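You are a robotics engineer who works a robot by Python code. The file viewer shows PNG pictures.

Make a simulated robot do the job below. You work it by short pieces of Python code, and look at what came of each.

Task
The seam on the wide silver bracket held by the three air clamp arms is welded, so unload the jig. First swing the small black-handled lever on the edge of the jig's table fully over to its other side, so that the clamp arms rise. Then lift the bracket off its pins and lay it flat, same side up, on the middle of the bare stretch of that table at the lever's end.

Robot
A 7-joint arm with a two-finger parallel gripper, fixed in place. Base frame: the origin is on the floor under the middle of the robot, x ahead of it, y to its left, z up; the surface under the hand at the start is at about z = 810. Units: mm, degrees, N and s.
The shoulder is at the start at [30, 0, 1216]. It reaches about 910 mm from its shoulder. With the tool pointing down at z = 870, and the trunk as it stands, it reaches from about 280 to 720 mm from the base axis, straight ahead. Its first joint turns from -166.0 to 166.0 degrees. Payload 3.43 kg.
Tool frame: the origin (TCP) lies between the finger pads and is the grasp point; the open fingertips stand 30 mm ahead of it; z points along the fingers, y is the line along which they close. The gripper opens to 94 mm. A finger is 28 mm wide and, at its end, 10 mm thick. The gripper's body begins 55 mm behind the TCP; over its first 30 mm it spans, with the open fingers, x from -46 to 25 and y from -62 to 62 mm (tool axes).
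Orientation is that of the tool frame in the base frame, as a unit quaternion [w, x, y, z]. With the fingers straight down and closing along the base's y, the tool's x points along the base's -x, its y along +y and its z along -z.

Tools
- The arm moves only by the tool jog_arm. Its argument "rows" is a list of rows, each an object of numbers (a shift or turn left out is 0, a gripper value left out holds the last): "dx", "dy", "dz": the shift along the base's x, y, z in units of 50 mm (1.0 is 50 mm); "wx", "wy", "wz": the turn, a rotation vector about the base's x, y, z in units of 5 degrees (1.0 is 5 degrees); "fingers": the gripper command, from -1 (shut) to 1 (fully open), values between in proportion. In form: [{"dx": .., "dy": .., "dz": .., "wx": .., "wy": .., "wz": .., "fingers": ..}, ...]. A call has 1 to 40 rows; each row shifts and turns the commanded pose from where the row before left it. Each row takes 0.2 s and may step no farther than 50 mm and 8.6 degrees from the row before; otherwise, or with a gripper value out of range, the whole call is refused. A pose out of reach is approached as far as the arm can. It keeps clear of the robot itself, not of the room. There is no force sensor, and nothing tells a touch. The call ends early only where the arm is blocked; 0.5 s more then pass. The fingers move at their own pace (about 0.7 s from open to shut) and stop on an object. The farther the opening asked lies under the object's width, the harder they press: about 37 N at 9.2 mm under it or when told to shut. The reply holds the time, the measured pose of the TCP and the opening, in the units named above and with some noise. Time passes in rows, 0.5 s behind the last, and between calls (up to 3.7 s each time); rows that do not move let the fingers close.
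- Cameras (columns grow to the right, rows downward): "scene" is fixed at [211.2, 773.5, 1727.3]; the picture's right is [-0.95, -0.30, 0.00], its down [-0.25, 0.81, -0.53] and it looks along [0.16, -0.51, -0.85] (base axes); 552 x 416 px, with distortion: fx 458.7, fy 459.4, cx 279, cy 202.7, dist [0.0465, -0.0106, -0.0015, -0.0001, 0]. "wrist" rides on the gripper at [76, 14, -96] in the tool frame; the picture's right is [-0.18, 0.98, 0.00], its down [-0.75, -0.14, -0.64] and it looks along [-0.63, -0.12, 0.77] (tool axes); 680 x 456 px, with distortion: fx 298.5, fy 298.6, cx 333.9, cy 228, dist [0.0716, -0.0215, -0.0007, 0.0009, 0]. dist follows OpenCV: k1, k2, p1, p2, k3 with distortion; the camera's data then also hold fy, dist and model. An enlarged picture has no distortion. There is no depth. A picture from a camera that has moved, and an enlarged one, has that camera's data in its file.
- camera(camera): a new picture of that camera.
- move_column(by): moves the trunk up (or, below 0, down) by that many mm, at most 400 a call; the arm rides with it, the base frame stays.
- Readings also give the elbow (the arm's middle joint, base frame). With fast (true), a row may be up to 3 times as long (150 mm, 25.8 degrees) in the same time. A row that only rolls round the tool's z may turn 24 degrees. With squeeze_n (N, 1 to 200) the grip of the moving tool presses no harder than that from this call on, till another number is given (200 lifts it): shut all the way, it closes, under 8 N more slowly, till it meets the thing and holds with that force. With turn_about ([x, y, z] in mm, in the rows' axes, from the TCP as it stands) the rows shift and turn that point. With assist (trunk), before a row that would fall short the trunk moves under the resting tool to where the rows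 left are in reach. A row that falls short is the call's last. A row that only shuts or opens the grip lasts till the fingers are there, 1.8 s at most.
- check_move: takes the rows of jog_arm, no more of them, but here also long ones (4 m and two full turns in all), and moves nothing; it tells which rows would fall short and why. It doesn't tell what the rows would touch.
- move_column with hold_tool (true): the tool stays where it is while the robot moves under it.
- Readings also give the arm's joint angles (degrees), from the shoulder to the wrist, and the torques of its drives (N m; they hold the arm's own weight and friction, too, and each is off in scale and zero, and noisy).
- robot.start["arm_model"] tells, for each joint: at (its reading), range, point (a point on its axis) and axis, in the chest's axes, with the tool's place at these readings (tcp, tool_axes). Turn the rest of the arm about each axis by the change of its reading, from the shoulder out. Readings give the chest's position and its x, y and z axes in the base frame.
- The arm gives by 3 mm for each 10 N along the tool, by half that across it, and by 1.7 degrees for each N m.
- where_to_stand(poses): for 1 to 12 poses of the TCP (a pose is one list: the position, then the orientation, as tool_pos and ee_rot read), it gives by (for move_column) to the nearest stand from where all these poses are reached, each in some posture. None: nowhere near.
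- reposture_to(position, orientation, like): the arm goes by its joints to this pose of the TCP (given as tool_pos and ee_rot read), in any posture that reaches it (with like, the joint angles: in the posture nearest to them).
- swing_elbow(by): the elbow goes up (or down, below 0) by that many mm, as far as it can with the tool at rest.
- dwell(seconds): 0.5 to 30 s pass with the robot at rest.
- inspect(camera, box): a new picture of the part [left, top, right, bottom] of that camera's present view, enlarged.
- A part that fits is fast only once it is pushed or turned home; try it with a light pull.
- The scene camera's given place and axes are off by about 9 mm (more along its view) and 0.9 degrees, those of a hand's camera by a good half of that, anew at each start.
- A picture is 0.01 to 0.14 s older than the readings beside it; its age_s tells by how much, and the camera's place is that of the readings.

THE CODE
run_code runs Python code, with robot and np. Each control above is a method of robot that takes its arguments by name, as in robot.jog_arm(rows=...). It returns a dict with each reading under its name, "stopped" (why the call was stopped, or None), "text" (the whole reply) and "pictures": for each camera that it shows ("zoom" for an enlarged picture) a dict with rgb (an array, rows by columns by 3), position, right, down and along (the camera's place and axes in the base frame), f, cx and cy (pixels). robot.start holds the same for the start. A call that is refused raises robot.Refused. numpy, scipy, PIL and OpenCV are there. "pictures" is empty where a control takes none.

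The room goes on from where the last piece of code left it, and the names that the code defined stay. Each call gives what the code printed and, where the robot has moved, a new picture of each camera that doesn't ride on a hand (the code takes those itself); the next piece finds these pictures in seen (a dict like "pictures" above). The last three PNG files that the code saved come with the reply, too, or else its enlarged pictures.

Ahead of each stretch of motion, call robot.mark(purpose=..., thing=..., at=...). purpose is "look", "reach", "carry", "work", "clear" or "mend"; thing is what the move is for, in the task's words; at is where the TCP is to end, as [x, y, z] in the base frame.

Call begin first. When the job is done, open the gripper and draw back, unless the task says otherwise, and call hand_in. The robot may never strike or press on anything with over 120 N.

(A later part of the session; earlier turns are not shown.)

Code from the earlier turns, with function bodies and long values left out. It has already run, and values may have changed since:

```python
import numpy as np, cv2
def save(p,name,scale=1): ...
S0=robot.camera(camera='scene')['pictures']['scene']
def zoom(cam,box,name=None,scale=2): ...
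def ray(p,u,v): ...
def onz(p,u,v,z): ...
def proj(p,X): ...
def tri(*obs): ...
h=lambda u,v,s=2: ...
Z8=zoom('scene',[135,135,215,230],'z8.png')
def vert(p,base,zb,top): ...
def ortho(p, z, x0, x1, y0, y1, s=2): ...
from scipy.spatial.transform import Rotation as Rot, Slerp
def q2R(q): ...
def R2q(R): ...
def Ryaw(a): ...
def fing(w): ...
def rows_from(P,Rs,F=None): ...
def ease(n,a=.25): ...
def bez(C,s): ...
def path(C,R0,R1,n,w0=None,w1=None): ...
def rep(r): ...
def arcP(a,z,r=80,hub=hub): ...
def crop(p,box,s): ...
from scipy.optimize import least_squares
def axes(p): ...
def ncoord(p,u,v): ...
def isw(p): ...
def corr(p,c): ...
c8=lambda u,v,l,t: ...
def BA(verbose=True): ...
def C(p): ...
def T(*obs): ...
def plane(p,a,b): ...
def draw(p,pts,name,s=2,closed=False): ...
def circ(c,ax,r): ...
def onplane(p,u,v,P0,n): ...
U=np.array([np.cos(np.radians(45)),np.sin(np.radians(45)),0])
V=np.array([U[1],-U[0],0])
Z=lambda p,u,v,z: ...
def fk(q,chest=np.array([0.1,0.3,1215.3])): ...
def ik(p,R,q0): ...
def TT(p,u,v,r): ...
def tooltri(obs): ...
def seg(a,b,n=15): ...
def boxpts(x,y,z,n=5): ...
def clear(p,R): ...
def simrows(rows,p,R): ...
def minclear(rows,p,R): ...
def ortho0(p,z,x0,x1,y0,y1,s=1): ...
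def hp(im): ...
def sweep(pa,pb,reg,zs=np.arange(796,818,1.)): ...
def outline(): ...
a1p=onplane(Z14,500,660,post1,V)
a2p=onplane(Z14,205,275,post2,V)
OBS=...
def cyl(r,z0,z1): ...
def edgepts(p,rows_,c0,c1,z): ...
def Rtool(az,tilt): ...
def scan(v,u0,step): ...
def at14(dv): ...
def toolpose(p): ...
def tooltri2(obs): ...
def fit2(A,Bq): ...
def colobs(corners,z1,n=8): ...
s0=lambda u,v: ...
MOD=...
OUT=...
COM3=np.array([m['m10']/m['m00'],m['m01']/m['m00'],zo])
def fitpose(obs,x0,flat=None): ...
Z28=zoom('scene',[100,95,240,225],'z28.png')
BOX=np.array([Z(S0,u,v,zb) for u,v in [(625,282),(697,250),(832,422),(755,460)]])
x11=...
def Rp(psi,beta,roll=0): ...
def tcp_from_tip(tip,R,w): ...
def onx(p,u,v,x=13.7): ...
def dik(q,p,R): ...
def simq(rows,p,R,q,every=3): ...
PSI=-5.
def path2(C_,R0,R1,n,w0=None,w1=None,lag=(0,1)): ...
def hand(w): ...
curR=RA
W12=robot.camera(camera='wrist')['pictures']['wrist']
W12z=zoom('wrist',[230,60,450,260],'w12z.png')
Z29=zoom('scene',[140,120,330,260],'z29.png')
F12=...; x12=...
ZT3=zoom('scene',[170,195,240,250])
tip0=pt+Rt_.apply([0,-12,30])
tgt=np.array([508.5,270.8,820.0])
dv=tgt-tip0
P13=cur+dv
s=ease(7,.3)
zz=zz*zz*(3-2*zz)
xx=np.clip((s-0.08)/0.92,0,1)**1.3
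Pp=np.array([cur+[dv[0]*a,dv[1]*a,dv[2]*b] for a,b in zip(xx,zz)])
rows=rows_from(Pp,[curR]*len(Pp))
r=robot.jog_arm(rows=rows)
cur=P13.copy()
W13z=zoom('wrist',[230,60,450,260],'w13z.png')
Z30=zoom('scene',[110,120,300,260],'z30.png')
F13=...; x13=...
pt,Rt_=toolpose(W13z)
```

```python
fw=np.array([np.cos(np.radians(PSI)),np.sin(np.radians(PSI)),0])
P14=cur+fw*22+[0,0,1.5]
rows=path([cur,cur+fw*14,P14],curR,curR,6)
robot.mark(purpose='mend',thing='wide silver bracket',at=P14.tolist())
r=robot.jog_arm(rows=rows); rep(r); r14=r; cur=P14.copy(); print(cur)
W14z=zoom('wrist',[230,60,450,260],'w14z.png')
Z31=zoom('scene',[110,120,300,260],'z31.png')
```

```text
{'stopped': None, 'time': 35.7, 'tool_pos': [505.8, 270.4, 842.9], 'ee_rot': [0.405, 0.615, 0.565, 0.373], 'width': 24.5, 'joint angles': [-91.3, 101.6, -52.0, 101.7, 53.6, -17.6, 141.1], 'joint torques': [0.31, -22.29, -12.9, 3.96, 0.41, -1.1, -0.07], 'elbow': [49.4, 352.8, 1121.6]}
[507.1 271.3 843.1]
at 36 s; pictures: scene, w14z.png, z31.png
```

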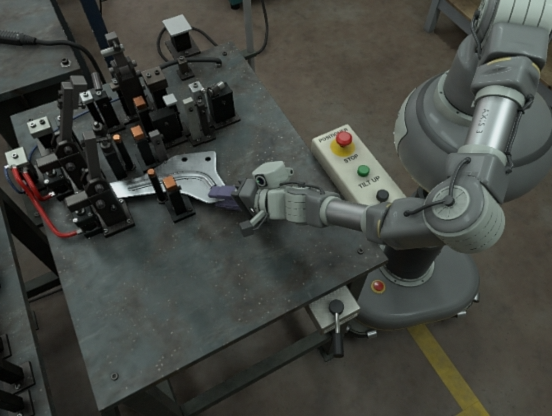

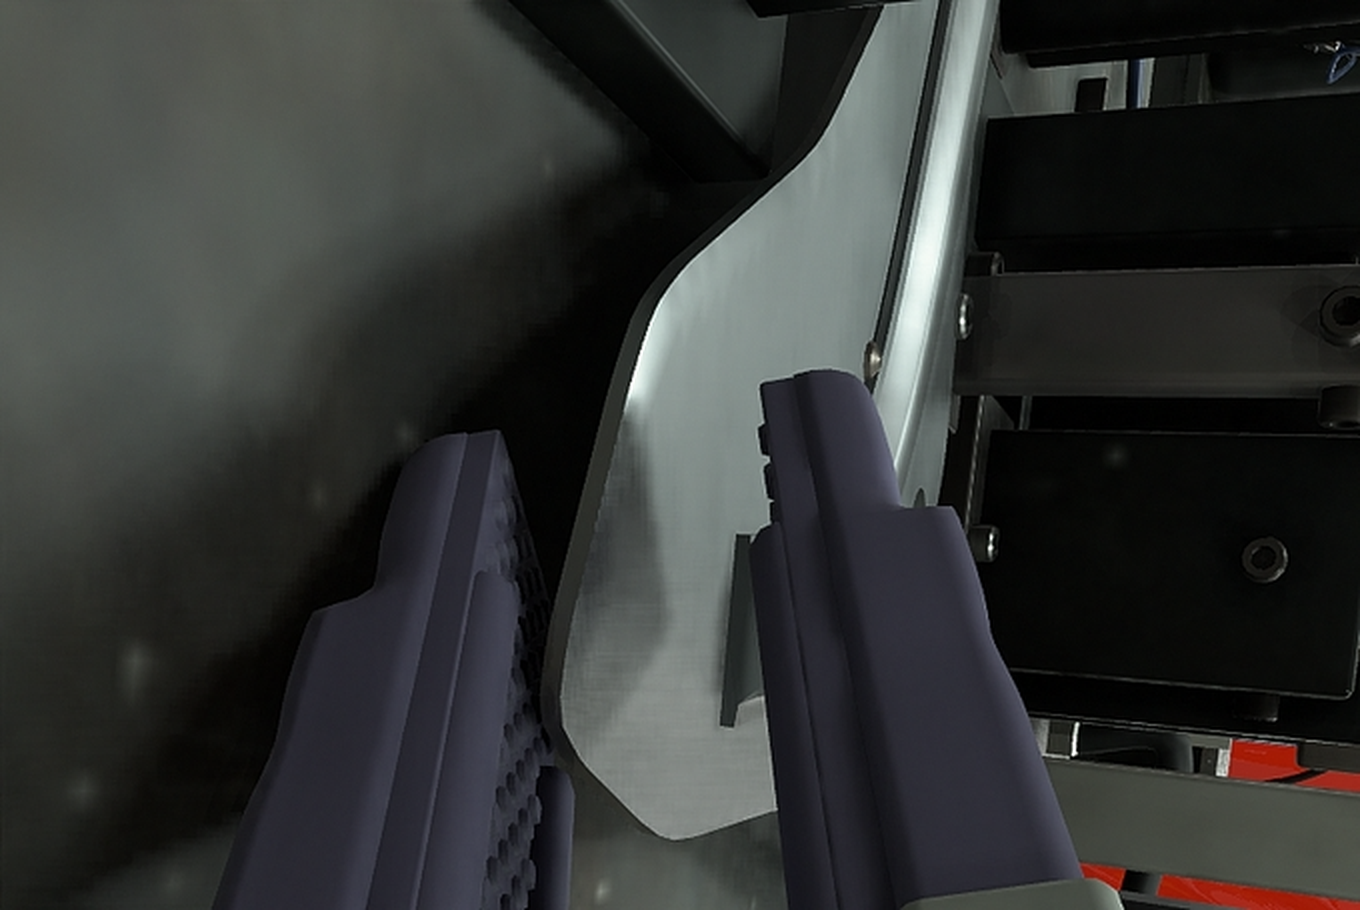

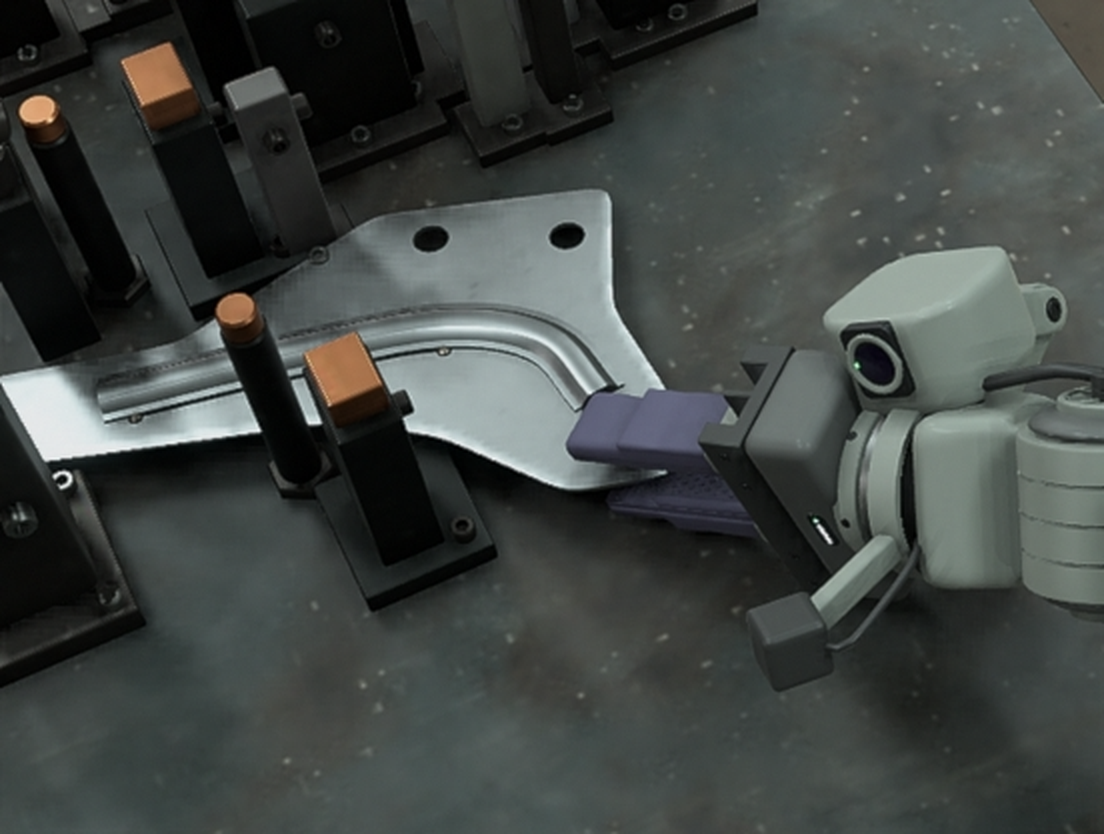

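```python
x14,F14=fitpose([('h1',Z31,567,235),('h2',Z31,430,239),('tack',Z31,444,350),('tack',W14z,877,359),('ribA',Z31,577,408),('ribA',W14z,750,535),('ribB',Z31,624,385),('ribB',W14z,734,725),('tack2',Z31,135,417),('ribT',Z31,102,421)],x13)
O14=F14(OUT-[0,0,2.3]); print(O14)
pt,Rt_=toolpose(W14z); print('tool',pt,'lower tip',pt+Rt_.apply([0,-12,30]))
print(Rt_.inv().apply(O14[12:19]-pt)); print('rib end',Rt_.inv().apply(F14([MOD['ribA'],MOD['ribB']])-pt),'COM',Rt_.inv().apply(F14(COM3)-pt))
# lift the end about the line through the two supports, see how the sheet then lies
a=np.array([683,190,820.]); b=O14[1]; ax=(b-a)/np.linalg.norm(b-a)
for ang in (4,7,10):
    Rr=Rot.from_rotvec(ax*ang,degrees=True); On=Rr.apply(O14-a)+a; n=Rr.apply(Rot.from_rotvec(x14[3:],degrees=True).apply([0,0,1]))
    lf=np.array([-fw[1],fw[0],0]); print(ang,On[14],On[9],'pitch',np.degrees(np.arctan2(n@fw,n[2])).round(1),'roll(left up)',np.degrees(np.arctan2(-n@lf,n[2])).round(1))
```

```text
pose [646.  247.1 828.7   3.7   2.5  -3.6] rms 0.61
[[823.1 323.5 824. ]
 [820.8 318.8 823.8]
 [771.7 290.9 824. ]
 [748.3 277.5 824.1]
 [730.2 267.6 824.2]
 [723.5 258.9 823.9]
 [675.6 178.4 820.6]
 [671.  174.5 820.5]
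 [588.5 137.6 821.6]
 [582.8 139.4 821.9]
 [558.6 196.6 826.7]
 [552.3 203.9 827.4]
 [522.9 232.6 830.5]
 [516.  240.8 831.4]
 [504.9 266.8 833.5]
 [505.3 271.8 833.9]
 [538.3 289.9 833.7]
 [545.8 290.9 833.4]
 [600.5 281.2 830.5]
 [644.8 285.3 828.9]
 [715.6 318.4 828.1]
 [761.6 341.5 827.7]
 [785.8 350.9 827.3]
 [791.9 349.4 827. ]]
tool [507.7 271.8 844.1] lower tip [530.4 269.8 821.2]
[[-37.7  -5.2  22.3]
 [-30.2  -7.4  15.1]
 [ -5.1 -10.6   2. ]
 [ -0.2 -10.3   1.8]
 [ 20.7   1.9  30.7]
 [ 22.3   4.6  37.6]
 [ 17.3  23.7  89.6]]
rib end [[-13.7   9.3  46.5]
 [-33.4   3.7  35.1]] COM [-12.7  41.  134.7]
4 [505.7 265.6 845.9] [583.  139.1 824.1] pitch 5.7 roll(left up) 6.2
7 [506.8 264.2 855.1] [583.2 138.8 825.7] pitch 8.0 roll(left up) 8.3
10 [508.1 262.5 864.2] [583.5 138.5 827.3] pitch 10.3 roll(left up) 10.3
at 36 s; pictures: none, as the robot has not moved
```

```python
Rr=Rot.from_rotvec(ax*9,degrees=True); On=Rr.apply(O14-a)+a; n=Rr.apply(Rot.from_rotvec(x14[3:],degrees=True).apply([0,0,1]))
zt_=fw-(fw@n)*n; zt_/=np.linalg.norm(zt_); R15=Rot.from_matrix(np.stack([np.cross(n,zt_),n,zt_],1))
vert_=(On[14]+On[15])/2
tcp15=vert_-R15.apply([-5.5,-1.15,-18]); P15=cur+(tcp15-pt)
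print(P15,(R15*curR.inv()).as_rotvec(degrees=True))
s=ease(8); rv=(R15*curR.inv()).as_rotvec()
Pp=[cur+(P15-cur)*x+[0,0,3*np.sin(np.pi*x)] for x in s]; Rs=[Rot.from_rotvec(rv*x)*curR for x in s]
F=[None]*5+[fing(20),fing(17),fing(14),fing(14)]
rows=rows_from(Pp,Rs,F)+[dict(fingers=-1.)]
HAND=hand(24); print(minclear(rows,cur,curR),[round(float((R.apply(HAND)+p)[:,2].min())) for p,R in simrows(rows,cur,curR)])
t=robot.check_move(rows=rows)['text']; print(t)
if 'every row' in t:
    robot.mark(purpose='mend',thing='wide silver bracket',at=P15.tolist())
    r=robot.jog_arm(rows=rows); rep(r); r15=r; cur=P15.copy(); curR=R15
    print((q2R(r['ee_rot'])*curR.inv()).as_rotvec(degrees=True))
    W15=robot.camera(camera='wrist')['pictures']['wrist']; save(W15,'w15.png',2)
    W15z=zoom('wrist',[230,80,450,290],'w15z.png')
    Z32=zoom('scene',[90,110,290,260],'z32.png')
```

```text
[525.6 269.2 859.8] [  8.4 -14.4  -1.1]
{'arm1': 202, 'pad1': 221, 'arm2': 282, 'ext2': 281, 'pad2': 276, 'tw1': 164, 'tw2': 249, 'grey': 158, 'post1': 90, 'post2': 207, 'pin1': 217, 'blk1': 46, 'blk2': 165, 'grey2': 144} [813, 817, 820, 820, 819, 818, 816, 815, 815]
every row is in reach
{'stopped': None, 'time': 38.3, 'tool_pos': [524.8, 270.3, 860.0], 'ee_rot': [0.432, 0.597, 0.472, 0.483], 'width': 7.4, 'joint angles': [-88.4, 103.3, -49.2, 97.7, 77.2, -32.2, 128.2], 'joint torques': [-0.47, -22.42, -11.78, 4.16, 0.34, -1.53, -0.15], 'elbow': [70.2, 346.9, 1104.5]}
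[ 0.1 -0.1 -0.1]
at 38 s; pictures: scene, w15.png, w15z.png, z32.png
```

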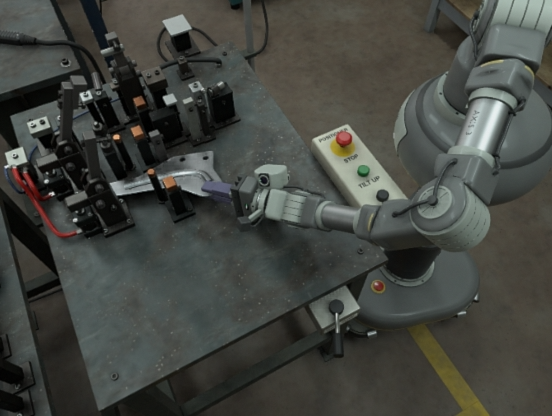

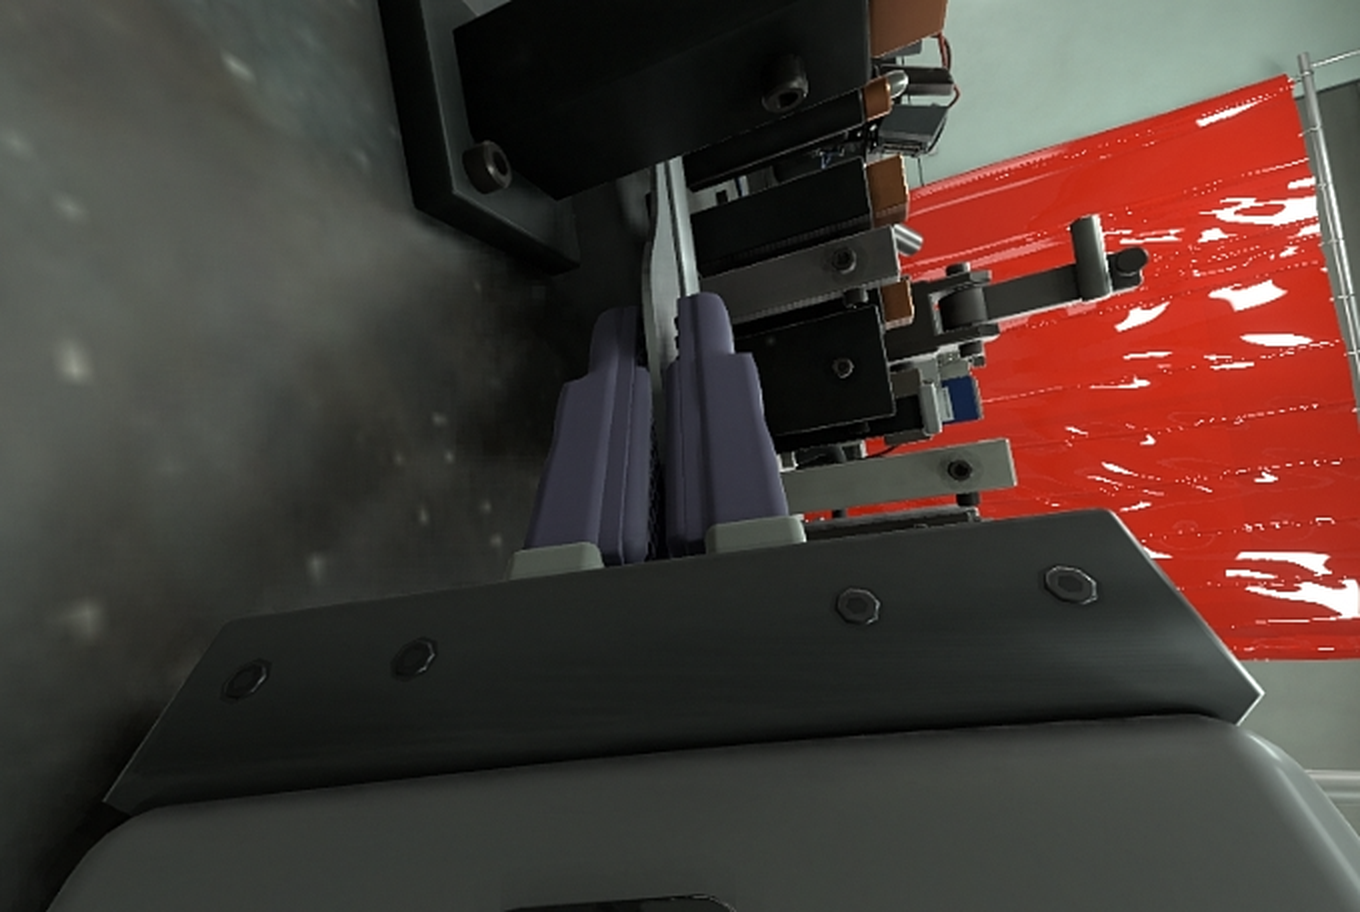

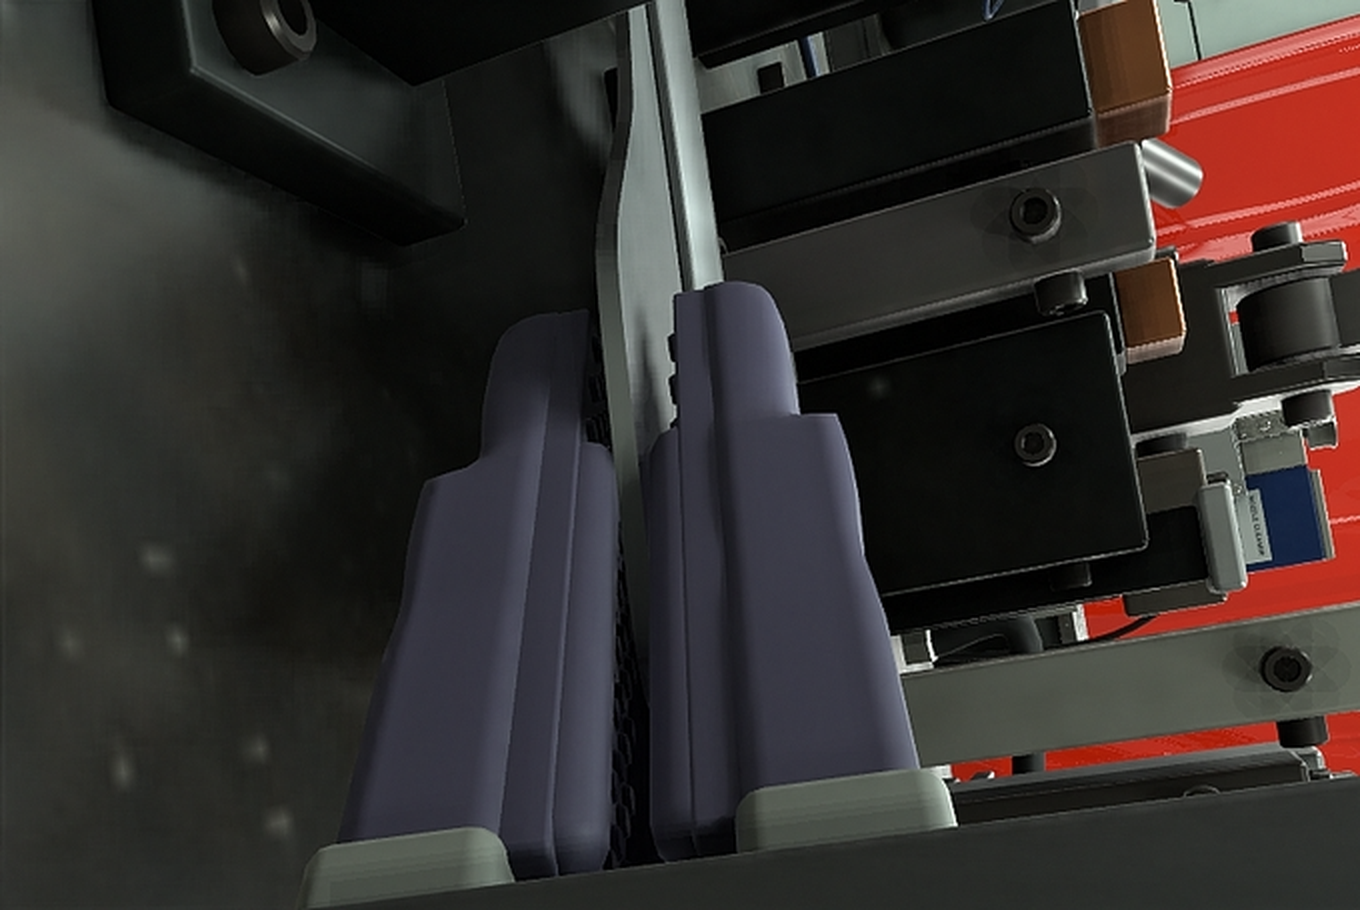

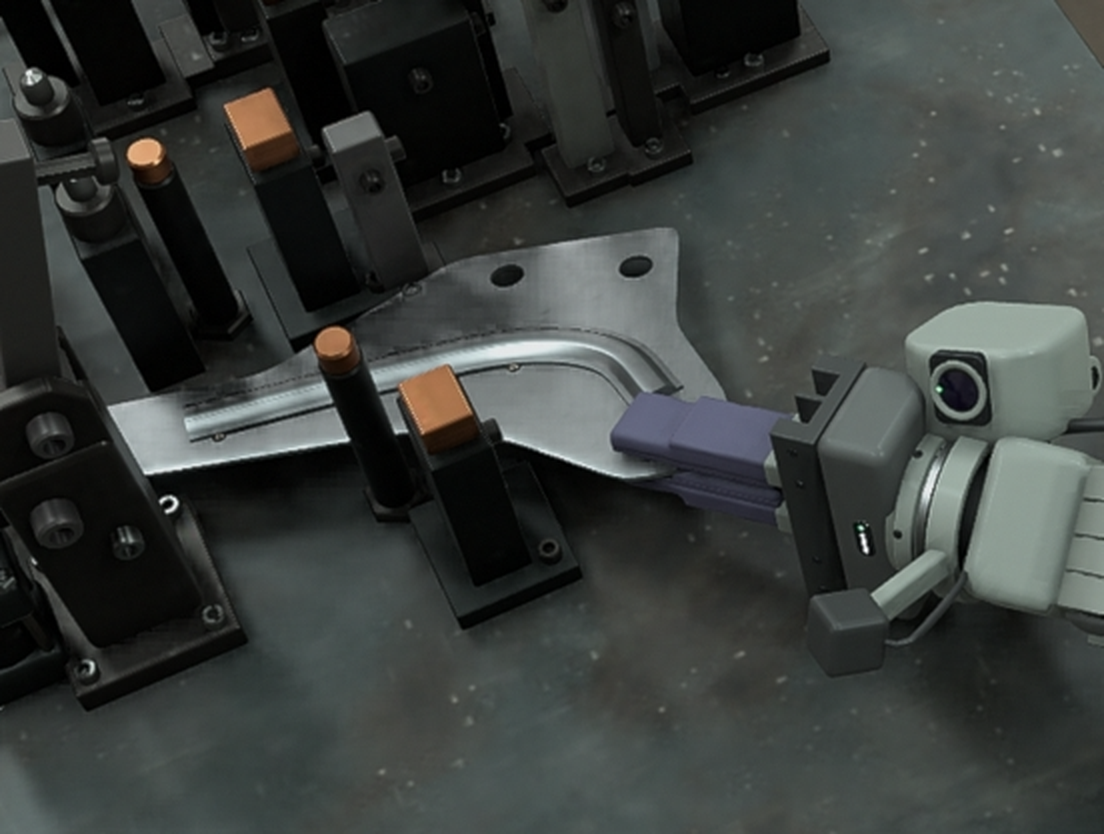

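```python
Z33=zoom('scene',[165,140,245,205],'z33.png')
pt,Rt_=toolpose(W15z)
def fitpose2(obs,x0,pt,Rt_,wt=1.):
    def tf(x):
        R=Rot.from_rotvec(x[3:],degrees=True); return lambda P: R.apply(np.array(P)-COM3)+x[:3]
    def f(x):
        F=tf(x); out=[]
        for k,p,u,v in obs:
            o,d=ray(C(p),*h(u,v)); w=F(MOD[k])-o; out.append(w-(w@d)*d)
        mid=(OUT[14]+OUT[16])/2*0.5+0.5*OUT[13]-[0,0,1.15]
        out.append([wt*Rt_.inv().apply(F((OUT[13]+OUT[16]+OUT[15])/3-[0,0,1.15])-pt)[1]])
        return np.concatenate(out)
    s=least_squares(f,x0); print('pose',s.x,'rms',np.sqrt(np.mean(s.fun**2)).round(2)); return s.x,tf(s.x)
x15,F15=fitpose2([('h1',Z32,636,266),('h2',Z32,508,275),('tack',Z32,515,366),('ribB',Z32,683,388),('tack2',Z32,220,435),('ribT',Z32,189,440)],x14,pt,Rt_)
O15=F15(OUT-[0,0,1.15]); print(O15[[0,1,6,9,14,16,19,22]])
BT=Rt_.inv().apply(O15-pt); print(BT[[0,9,12,13,14,15,16,17,22]]); print('rib end',Rt_.inv().apply(F15([MOD['ribA'],MOD['ribB']])-pt),'COM',Rt_.inv().apply(F15(COM3)-pt))
draw(W15z,[F15(OUT[14:21]),F15(OUT[14:21]-[0,0,2.3])],'m1.png')
draw(Z32,[F15(OUT)],'m2.png',closed=True)
```

```text
pose [648.8 251.2 841.5   9.7   8.8  -3.9] rms 0.33
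[[825.3 327.4 827.3]
 [823.  322.8 826.9]
 [676.7 183.5 824.1]
 [584.1 144.6 831.1]
 [509.4 270.  864.6]
 [542.9 292.9 863.7]
 [648.2 288.9 847.1]
 [788.9 354.3 837.6]]
[[  75.7   -0.3  297.3]
 [-124.6    0.5   70.4]
 [ -35.5    0.     4. ]
 [ -27.8   -0.    -3.4]
 [  -2.5   -0.2  -16.4]
 [   2.4   -0.2  -16.3]
 [  22.8   -0.3   15.4]
 [  24.3   -0.3   22.8]
 [ 100.5   -0.4  258.1]]
rib end [[-11.8   2.4  32.2]
 [-31.3   2.5  19.1]] COM [-12.5   1.2 125.8]
at 38 s; pictures: z33.png, m1.png, m2.png
```

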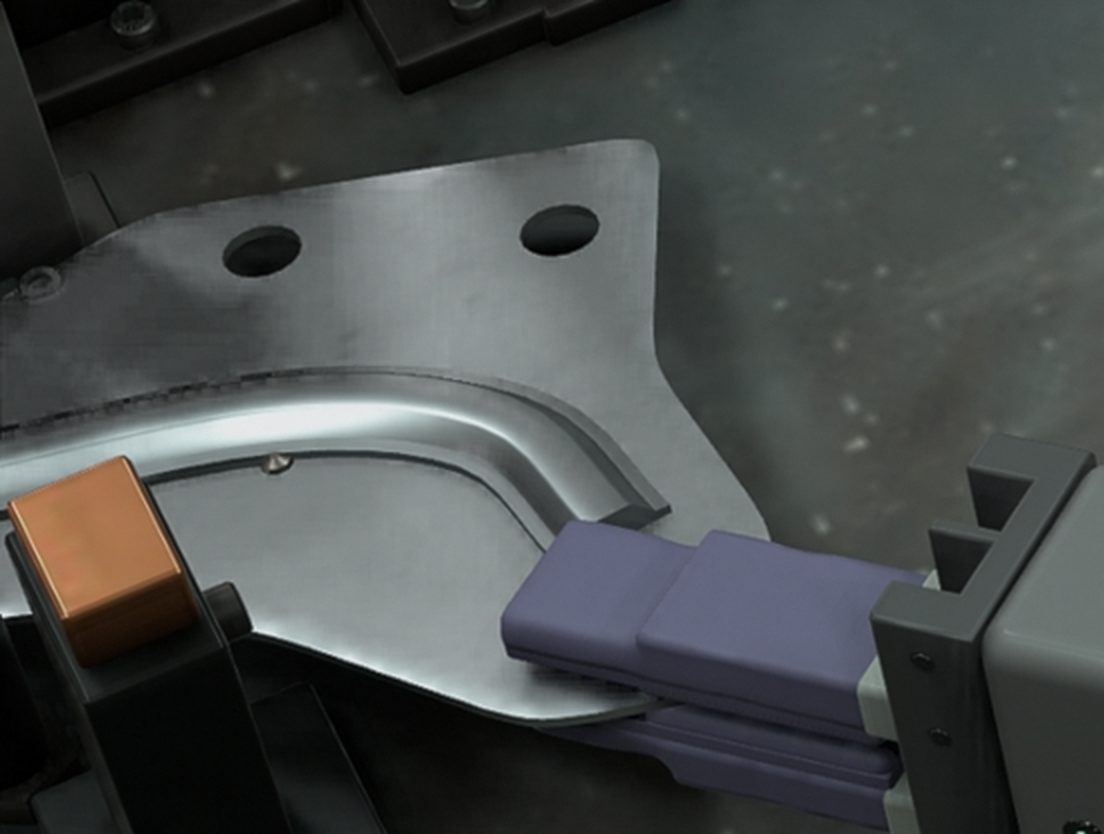

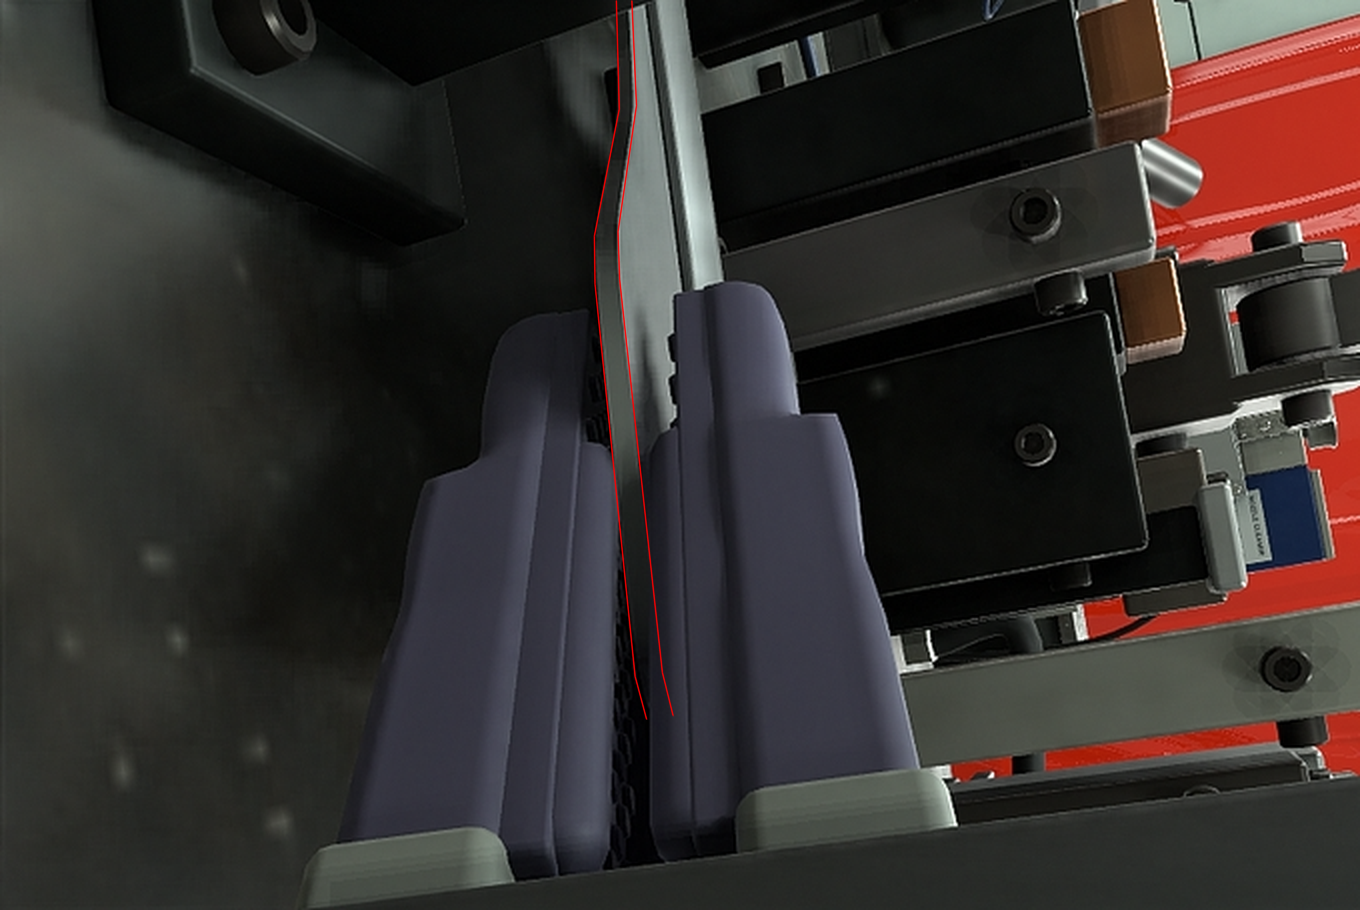

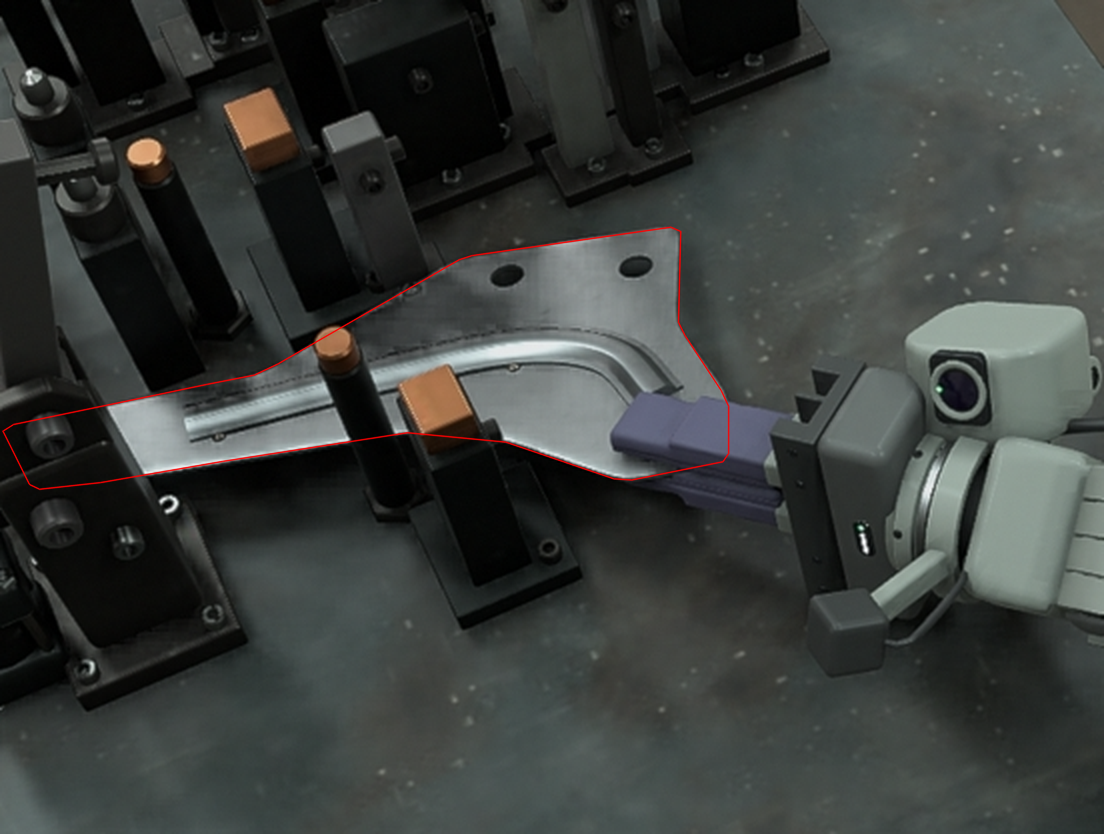

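```python
def dens(P,step=5):
    out=[]
    for a_,b_ in zip(P,np.roll(P,-1,0)):
        k=max(1,int(np.linalg.norm(b_-a_)/step)); out+=list(np.linspace(a_,b_,k,endpoint=False))
    return np.array(out)
BR=dens(BT)
def fine(corners,z0,z1):
    c=dens(np.array(corners,float),4); return np.array([[*p,z] for p in c for z in np.arange(z1,z0,-5)])
uv=lambda P,u0,u1,v0,v1:[(np.array(P)+U*a_+V*b_)[:2] for a_,b_ in ((u0,v0),(u1,v0),(u1,v1),(u0,v1))]
OB2={'post1':(seg([655.3,302,815],[655.3,302,922],30),9.5),'post2':(seg([772,236,815],[772,236,922],30),9.5),
 'pin1':(np.vstack([fine(uv([784,264,0],-13,13,-13,13),812,926),seg([784,264,926],[784,264,941])]),0),
 'blk1':(fine([(600,337),(628,310),(610,293),(583,319)],812,927),0),'blk2':(fine([(733,226),(754,203),(737,185),(716,208)],812,927),0),'grey2':(fine([(701,205),(714,192),(701,179),(688,192)],812,913),0),
 'grey':(fine([(651,115),(660,106),(644,90),(635,99)],812,950),0),'dark':(fine(uv([622,84,0],-10,10,-10,10),812,950),0),
 'tw1':(fine(uv(a1p*[1,1,0],-34,30,-24,24),812,985),0),'tw2':(fine(uv(a2p*[1,1,0],-34,30,-24,24),812,985),0),'arm1':OBS['arm1'],'pad1':OBS['pad1'],
 'box':(np.vstack([fine(BOX[:,:2],845,856),seg([160,173,865],[279,52,885])]),0)}
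from scipy.spatial import cKDTree
TREES={k:(cKDTree(o),rad) for k,(o,rad) in OB2.items()}
def clr(pts): return {k:round(float(t_.query(pts)[0].min()-rad)) for k,(t_,rad) in TREES.items()}
def report(rows,p,R,w=8,every=1):
    H=hand(w)
    for i,(a_,b_) in enumerate(simrows(rows,p,R)):
        if i%every: continue
        br=b_.apply(BR)+a_; hd=b_.apply(H)+a_; c1=clr(br); c2=clr(hd)
        print(i,a_,'br low',br[:,2].min().round(),sorted(c1.items(),key=lambda x:x[1])[:3],'| hand low',hd[:,2].min().round(),sorted(c2.items(),key=lambda x:x[1])[:1])
back=np.array([np.cos(np.radians(213)),np.sin(np.radians(213)),0])
P16=cur+back*45+[0,0,26]; R16=Rp(PSI,4)
rows=path2([cur,cur+back*22+[0,0,13],P16],curR,R16,8,lag=(.1,1))
print(clr(curR.apply(BR)+cur)); report(rows,cur,curR)
t=robot.check_move(rows=rows)['text']; print(t)
if 'every row' in t:
    robot.mark(purpose='carry',thing='wide silver bracket',at=[315,400,865])
    r=robot.jog_arm(rows=rows); rep(r); r16=r; cur=P16.copy(); curR=R16
    print(cur,(q2R(r['ee_rot'])*curR.inv()).as_rotvec(degrees=True))
    W16=robot.camera(camera='wrist')['pictures']['wrist']; save(W16,'w16.png',2)
    W16z=zoom('wrist',[230,80,450,290],'w16z.png')
    Z34=zoom('scene',[90,100,290,250],'z34.png')
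```

```text
{'post1': 1, 'post2': 40, 'pin1': 15, 'blk1': 10, 'blk2': 20, 'grey2': 4, 'grey': 49, 'dark': 52, 'tw1': 13, 'tw2': 2, 'arm1': 121, 'pad1': 213, 'box': 246}
0 [523.  267.6 861.6] br low 823.0 [('post1', 1), ('tw2', 2), ('grey2', 6)] | hand low 816.0 [('blk1', 49)]
1 [517.7 264.1 865.4] br low 829.0 [('tw2', 2), ('post1', 3), ('grey2', 9)] | hand low 820.0 [('box', 45)]
2 [512.2 260.5 869.1] br low 837.0 [('tw2', 3), ('post1', 4), ('grey2', 10)] | hand low 824.0 [('box', 39)]
3 [506.8 257.  872.9] br low 843.0 [('tw2', 2), ('post1', 6), ('pin1', 10)] | hand low 824.0 [('box', 34)]
4 [501.3 253.5 876.6] br low 850.0 [('tw2', 2), ('post1', 8), ('pin1', 9)] | hand low 825.0 [('box', 29)]
5 [495.9 249.9 880.4] br low 857.0 [('tw2', 4), ('pin1', 7), ('post1', 9)] | hand low 825.0 [('box', 24)]
6 [490.4 246.4 884.1] br low 862.0 [('pin1', 6), ('tw2', 9), ('post1', 11)] | hand low 827.0 [('box', 18)]
7 [487.9 244.7 885.8] br low 865.0 [('pin1', 5), ('post1', 11), ('tw2', 12)] | hand low 828.0 [('box', 16)]
every row is in reach
{'stopped': None, 'time': 40.9, 'tool_pos': [487.5, 244.3, 887.3], 'ee_rot': [0.503, 0.54, 0.495, 0.459], 'width': 7.9, 'joint angles': [-94.7, 103.0, -47.6, 106.4, 81.7, -36.0, 120.1], 'joint torques': [-0.04, -21.73, -13.49, 6.19, 0.77, -2.53, -0.22], 'elbow': [27.6, 348.8, 1110.4]}
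[487.9 244.7 885.8] [-0.1  0.2 -0.1]
at 41 s; pictures: scene, w16.png, w16z.png, z34.png
```

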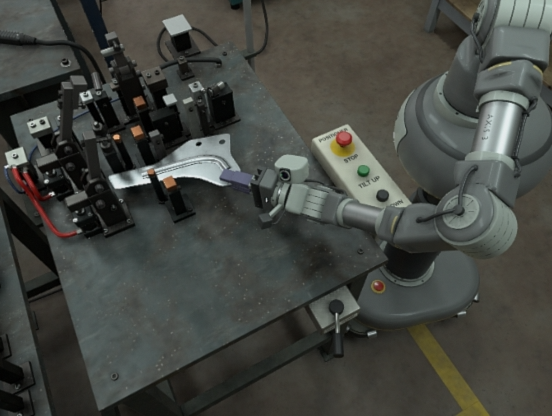

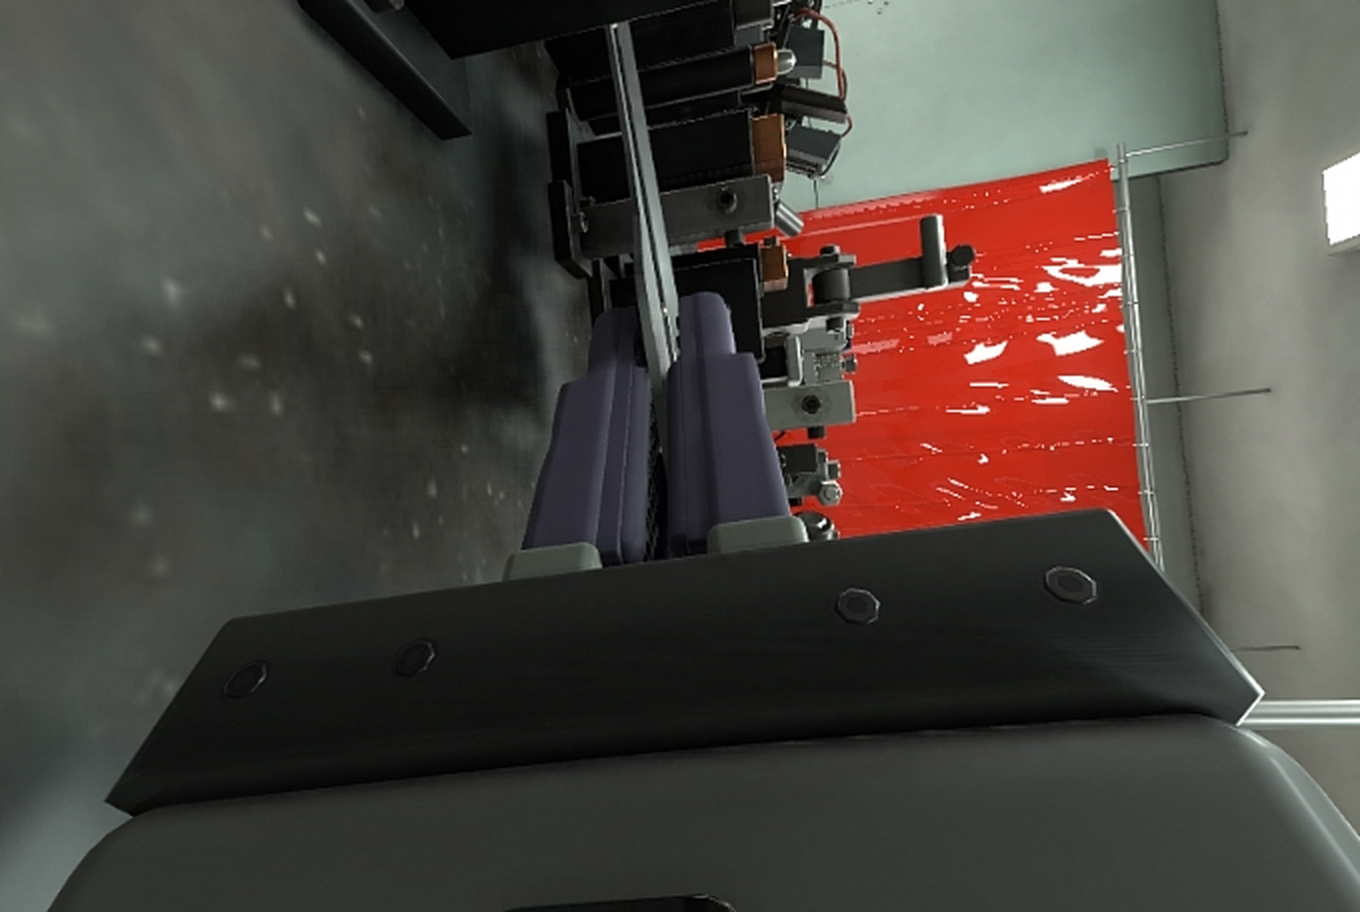

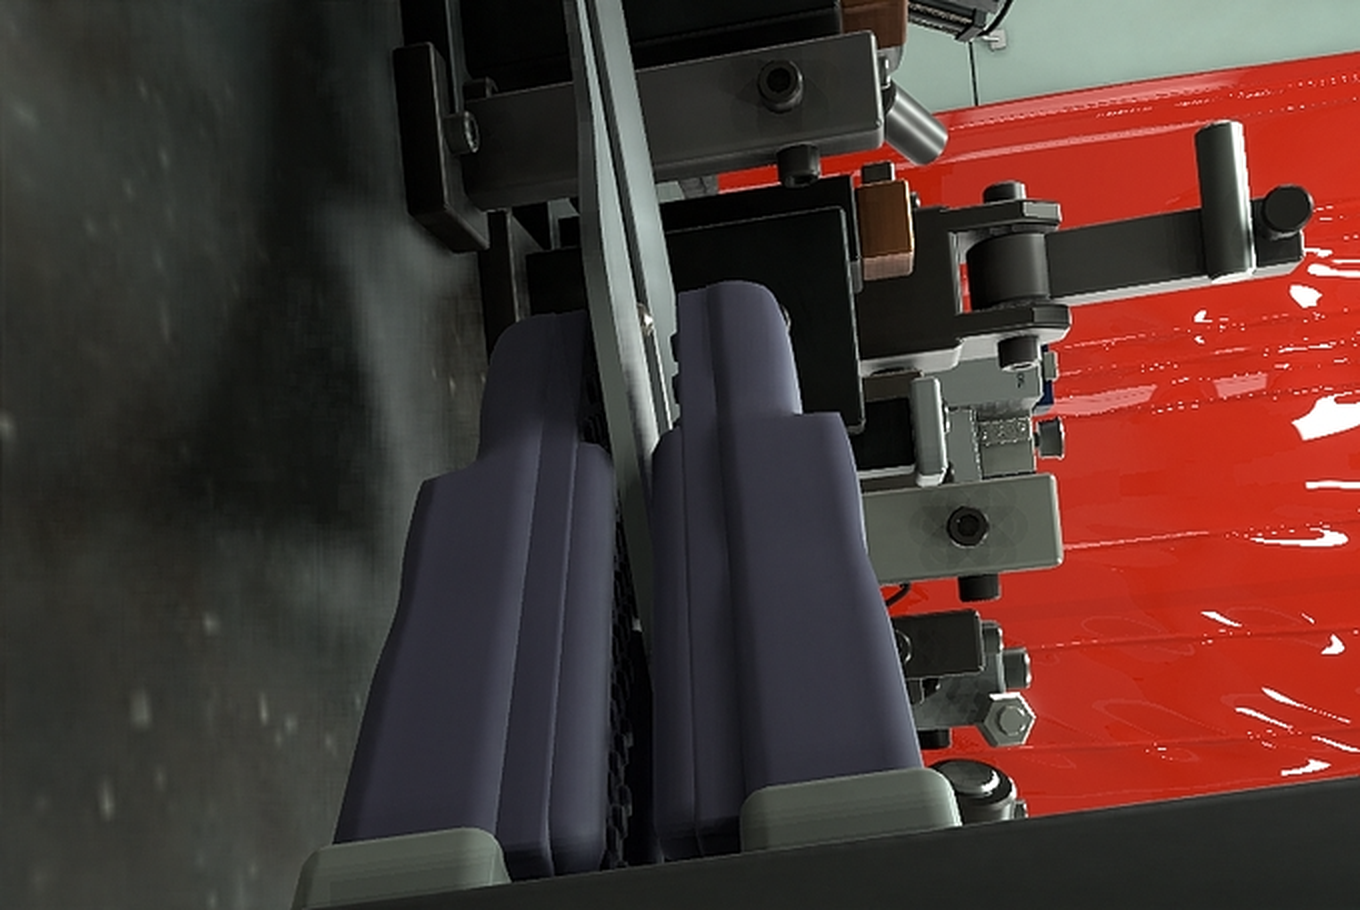

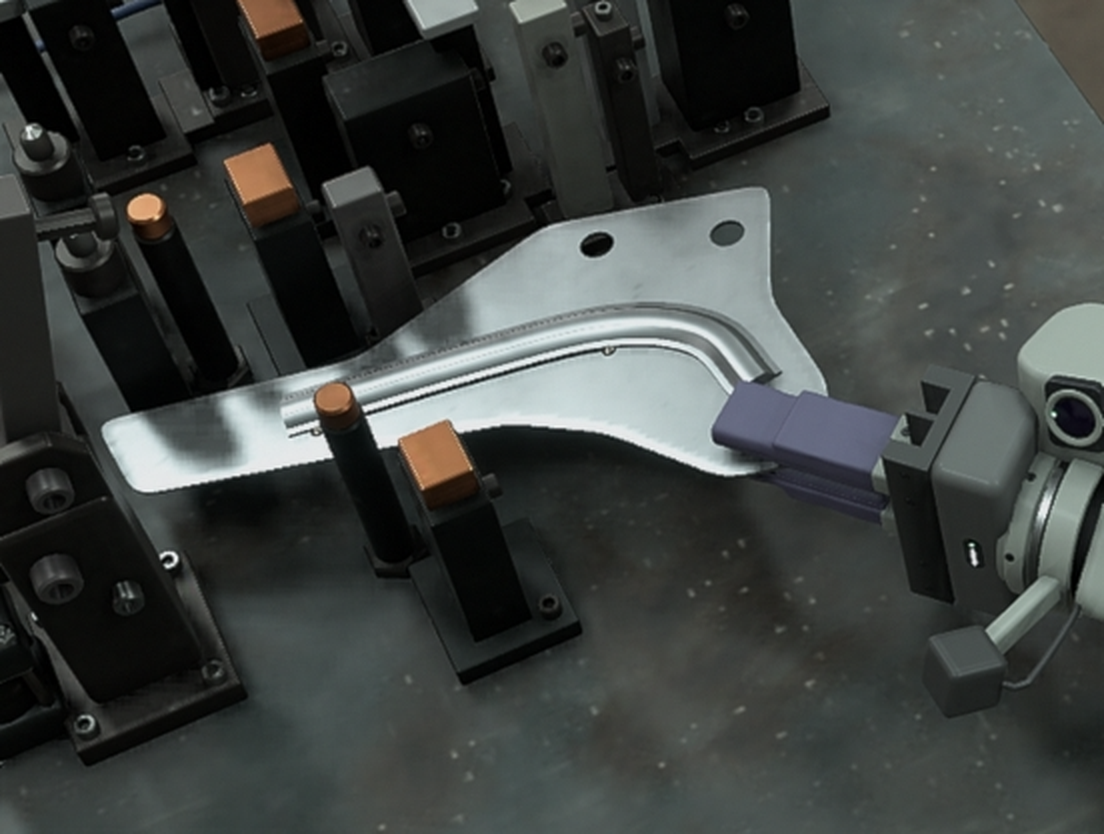

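```python
MOD['tipR']=OUT[0]; 
pt,Rt_=toolpose(W16z)
x16,F16=fitpose2([('h1',Z34,727,233),('h2',Z34,597,244),('tack',Z34,609,347),('tack',W16z,649,318),('ribB',Z34,781,373),('tack2',Z34,317,430),('ribT',Z34,288,437),('tipR',Z34,101,430)],x15,pt,Rt_)
O16=F16(OUT-[0,0,1.15]); BT16=Rt_.inv().apply(O16-pt); print(O16[[0,6,9,14,22]]); print(BT16[[0,6,9,14,15,16,22]]); print('COM',Rt_.inv().apply(F16(COM3)-pt))
nT=Rt_.inv().apply(Rot.from_rotvec(x16[3:],degrees=True).apply([0,0,1])); print('normal in tool',nT.round(3).tolist())
draw(W16z,[F16(OUT[14:21]),F16(OUT[14:21]-[0,0,2.3])],'m1.png')
draw(Z34,[F16(OUT)],'m2.png',closed=True)
# bare stretch, with the present camera fit
c0=Z(S0,775,520,810.5); c1=Z(S0,197,822,810.5); cu=Z(Z8,545,777,810.5)
print(c0,c1,(c1-c0)@U,(cu-c0)@V); MID=c0+U*((c1-c0)@U)/2+V*((cu-c0)@V)/2; print(MID)
```

```text
pose [612.  222.2 869.5   1.2   8.4  -4.2] rms 0.32
[[788.  296.8 844.4]
 [640.4 152.9 862.4]
 [548.1 114.8 875. ]
 [472.4 243.3 889.4]
 [751.4 324.7 850.5]]
[[  79.1  -20.9  297.4]
 [ -77.7  -13.2  162.5]
 [-124.1   -7.2   73.4]
 [  -3.2    1.   -14.5]
 [   1.8    1.   -14.6]
 [  22.6   -1.    16.8]
 [ 103.5  -17.6  258. ]]
COM [-11.3  -8.5 127.5]
normal in tool [-0.014, 0.997, 0.074]
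[117.2 300.9 810.5] [573.7 755.2 810.5] 644.0199792639349 307.34466720737595
[453.6 419.9 810.5]
at 41 s; pictures: m1.png, m2.png
```

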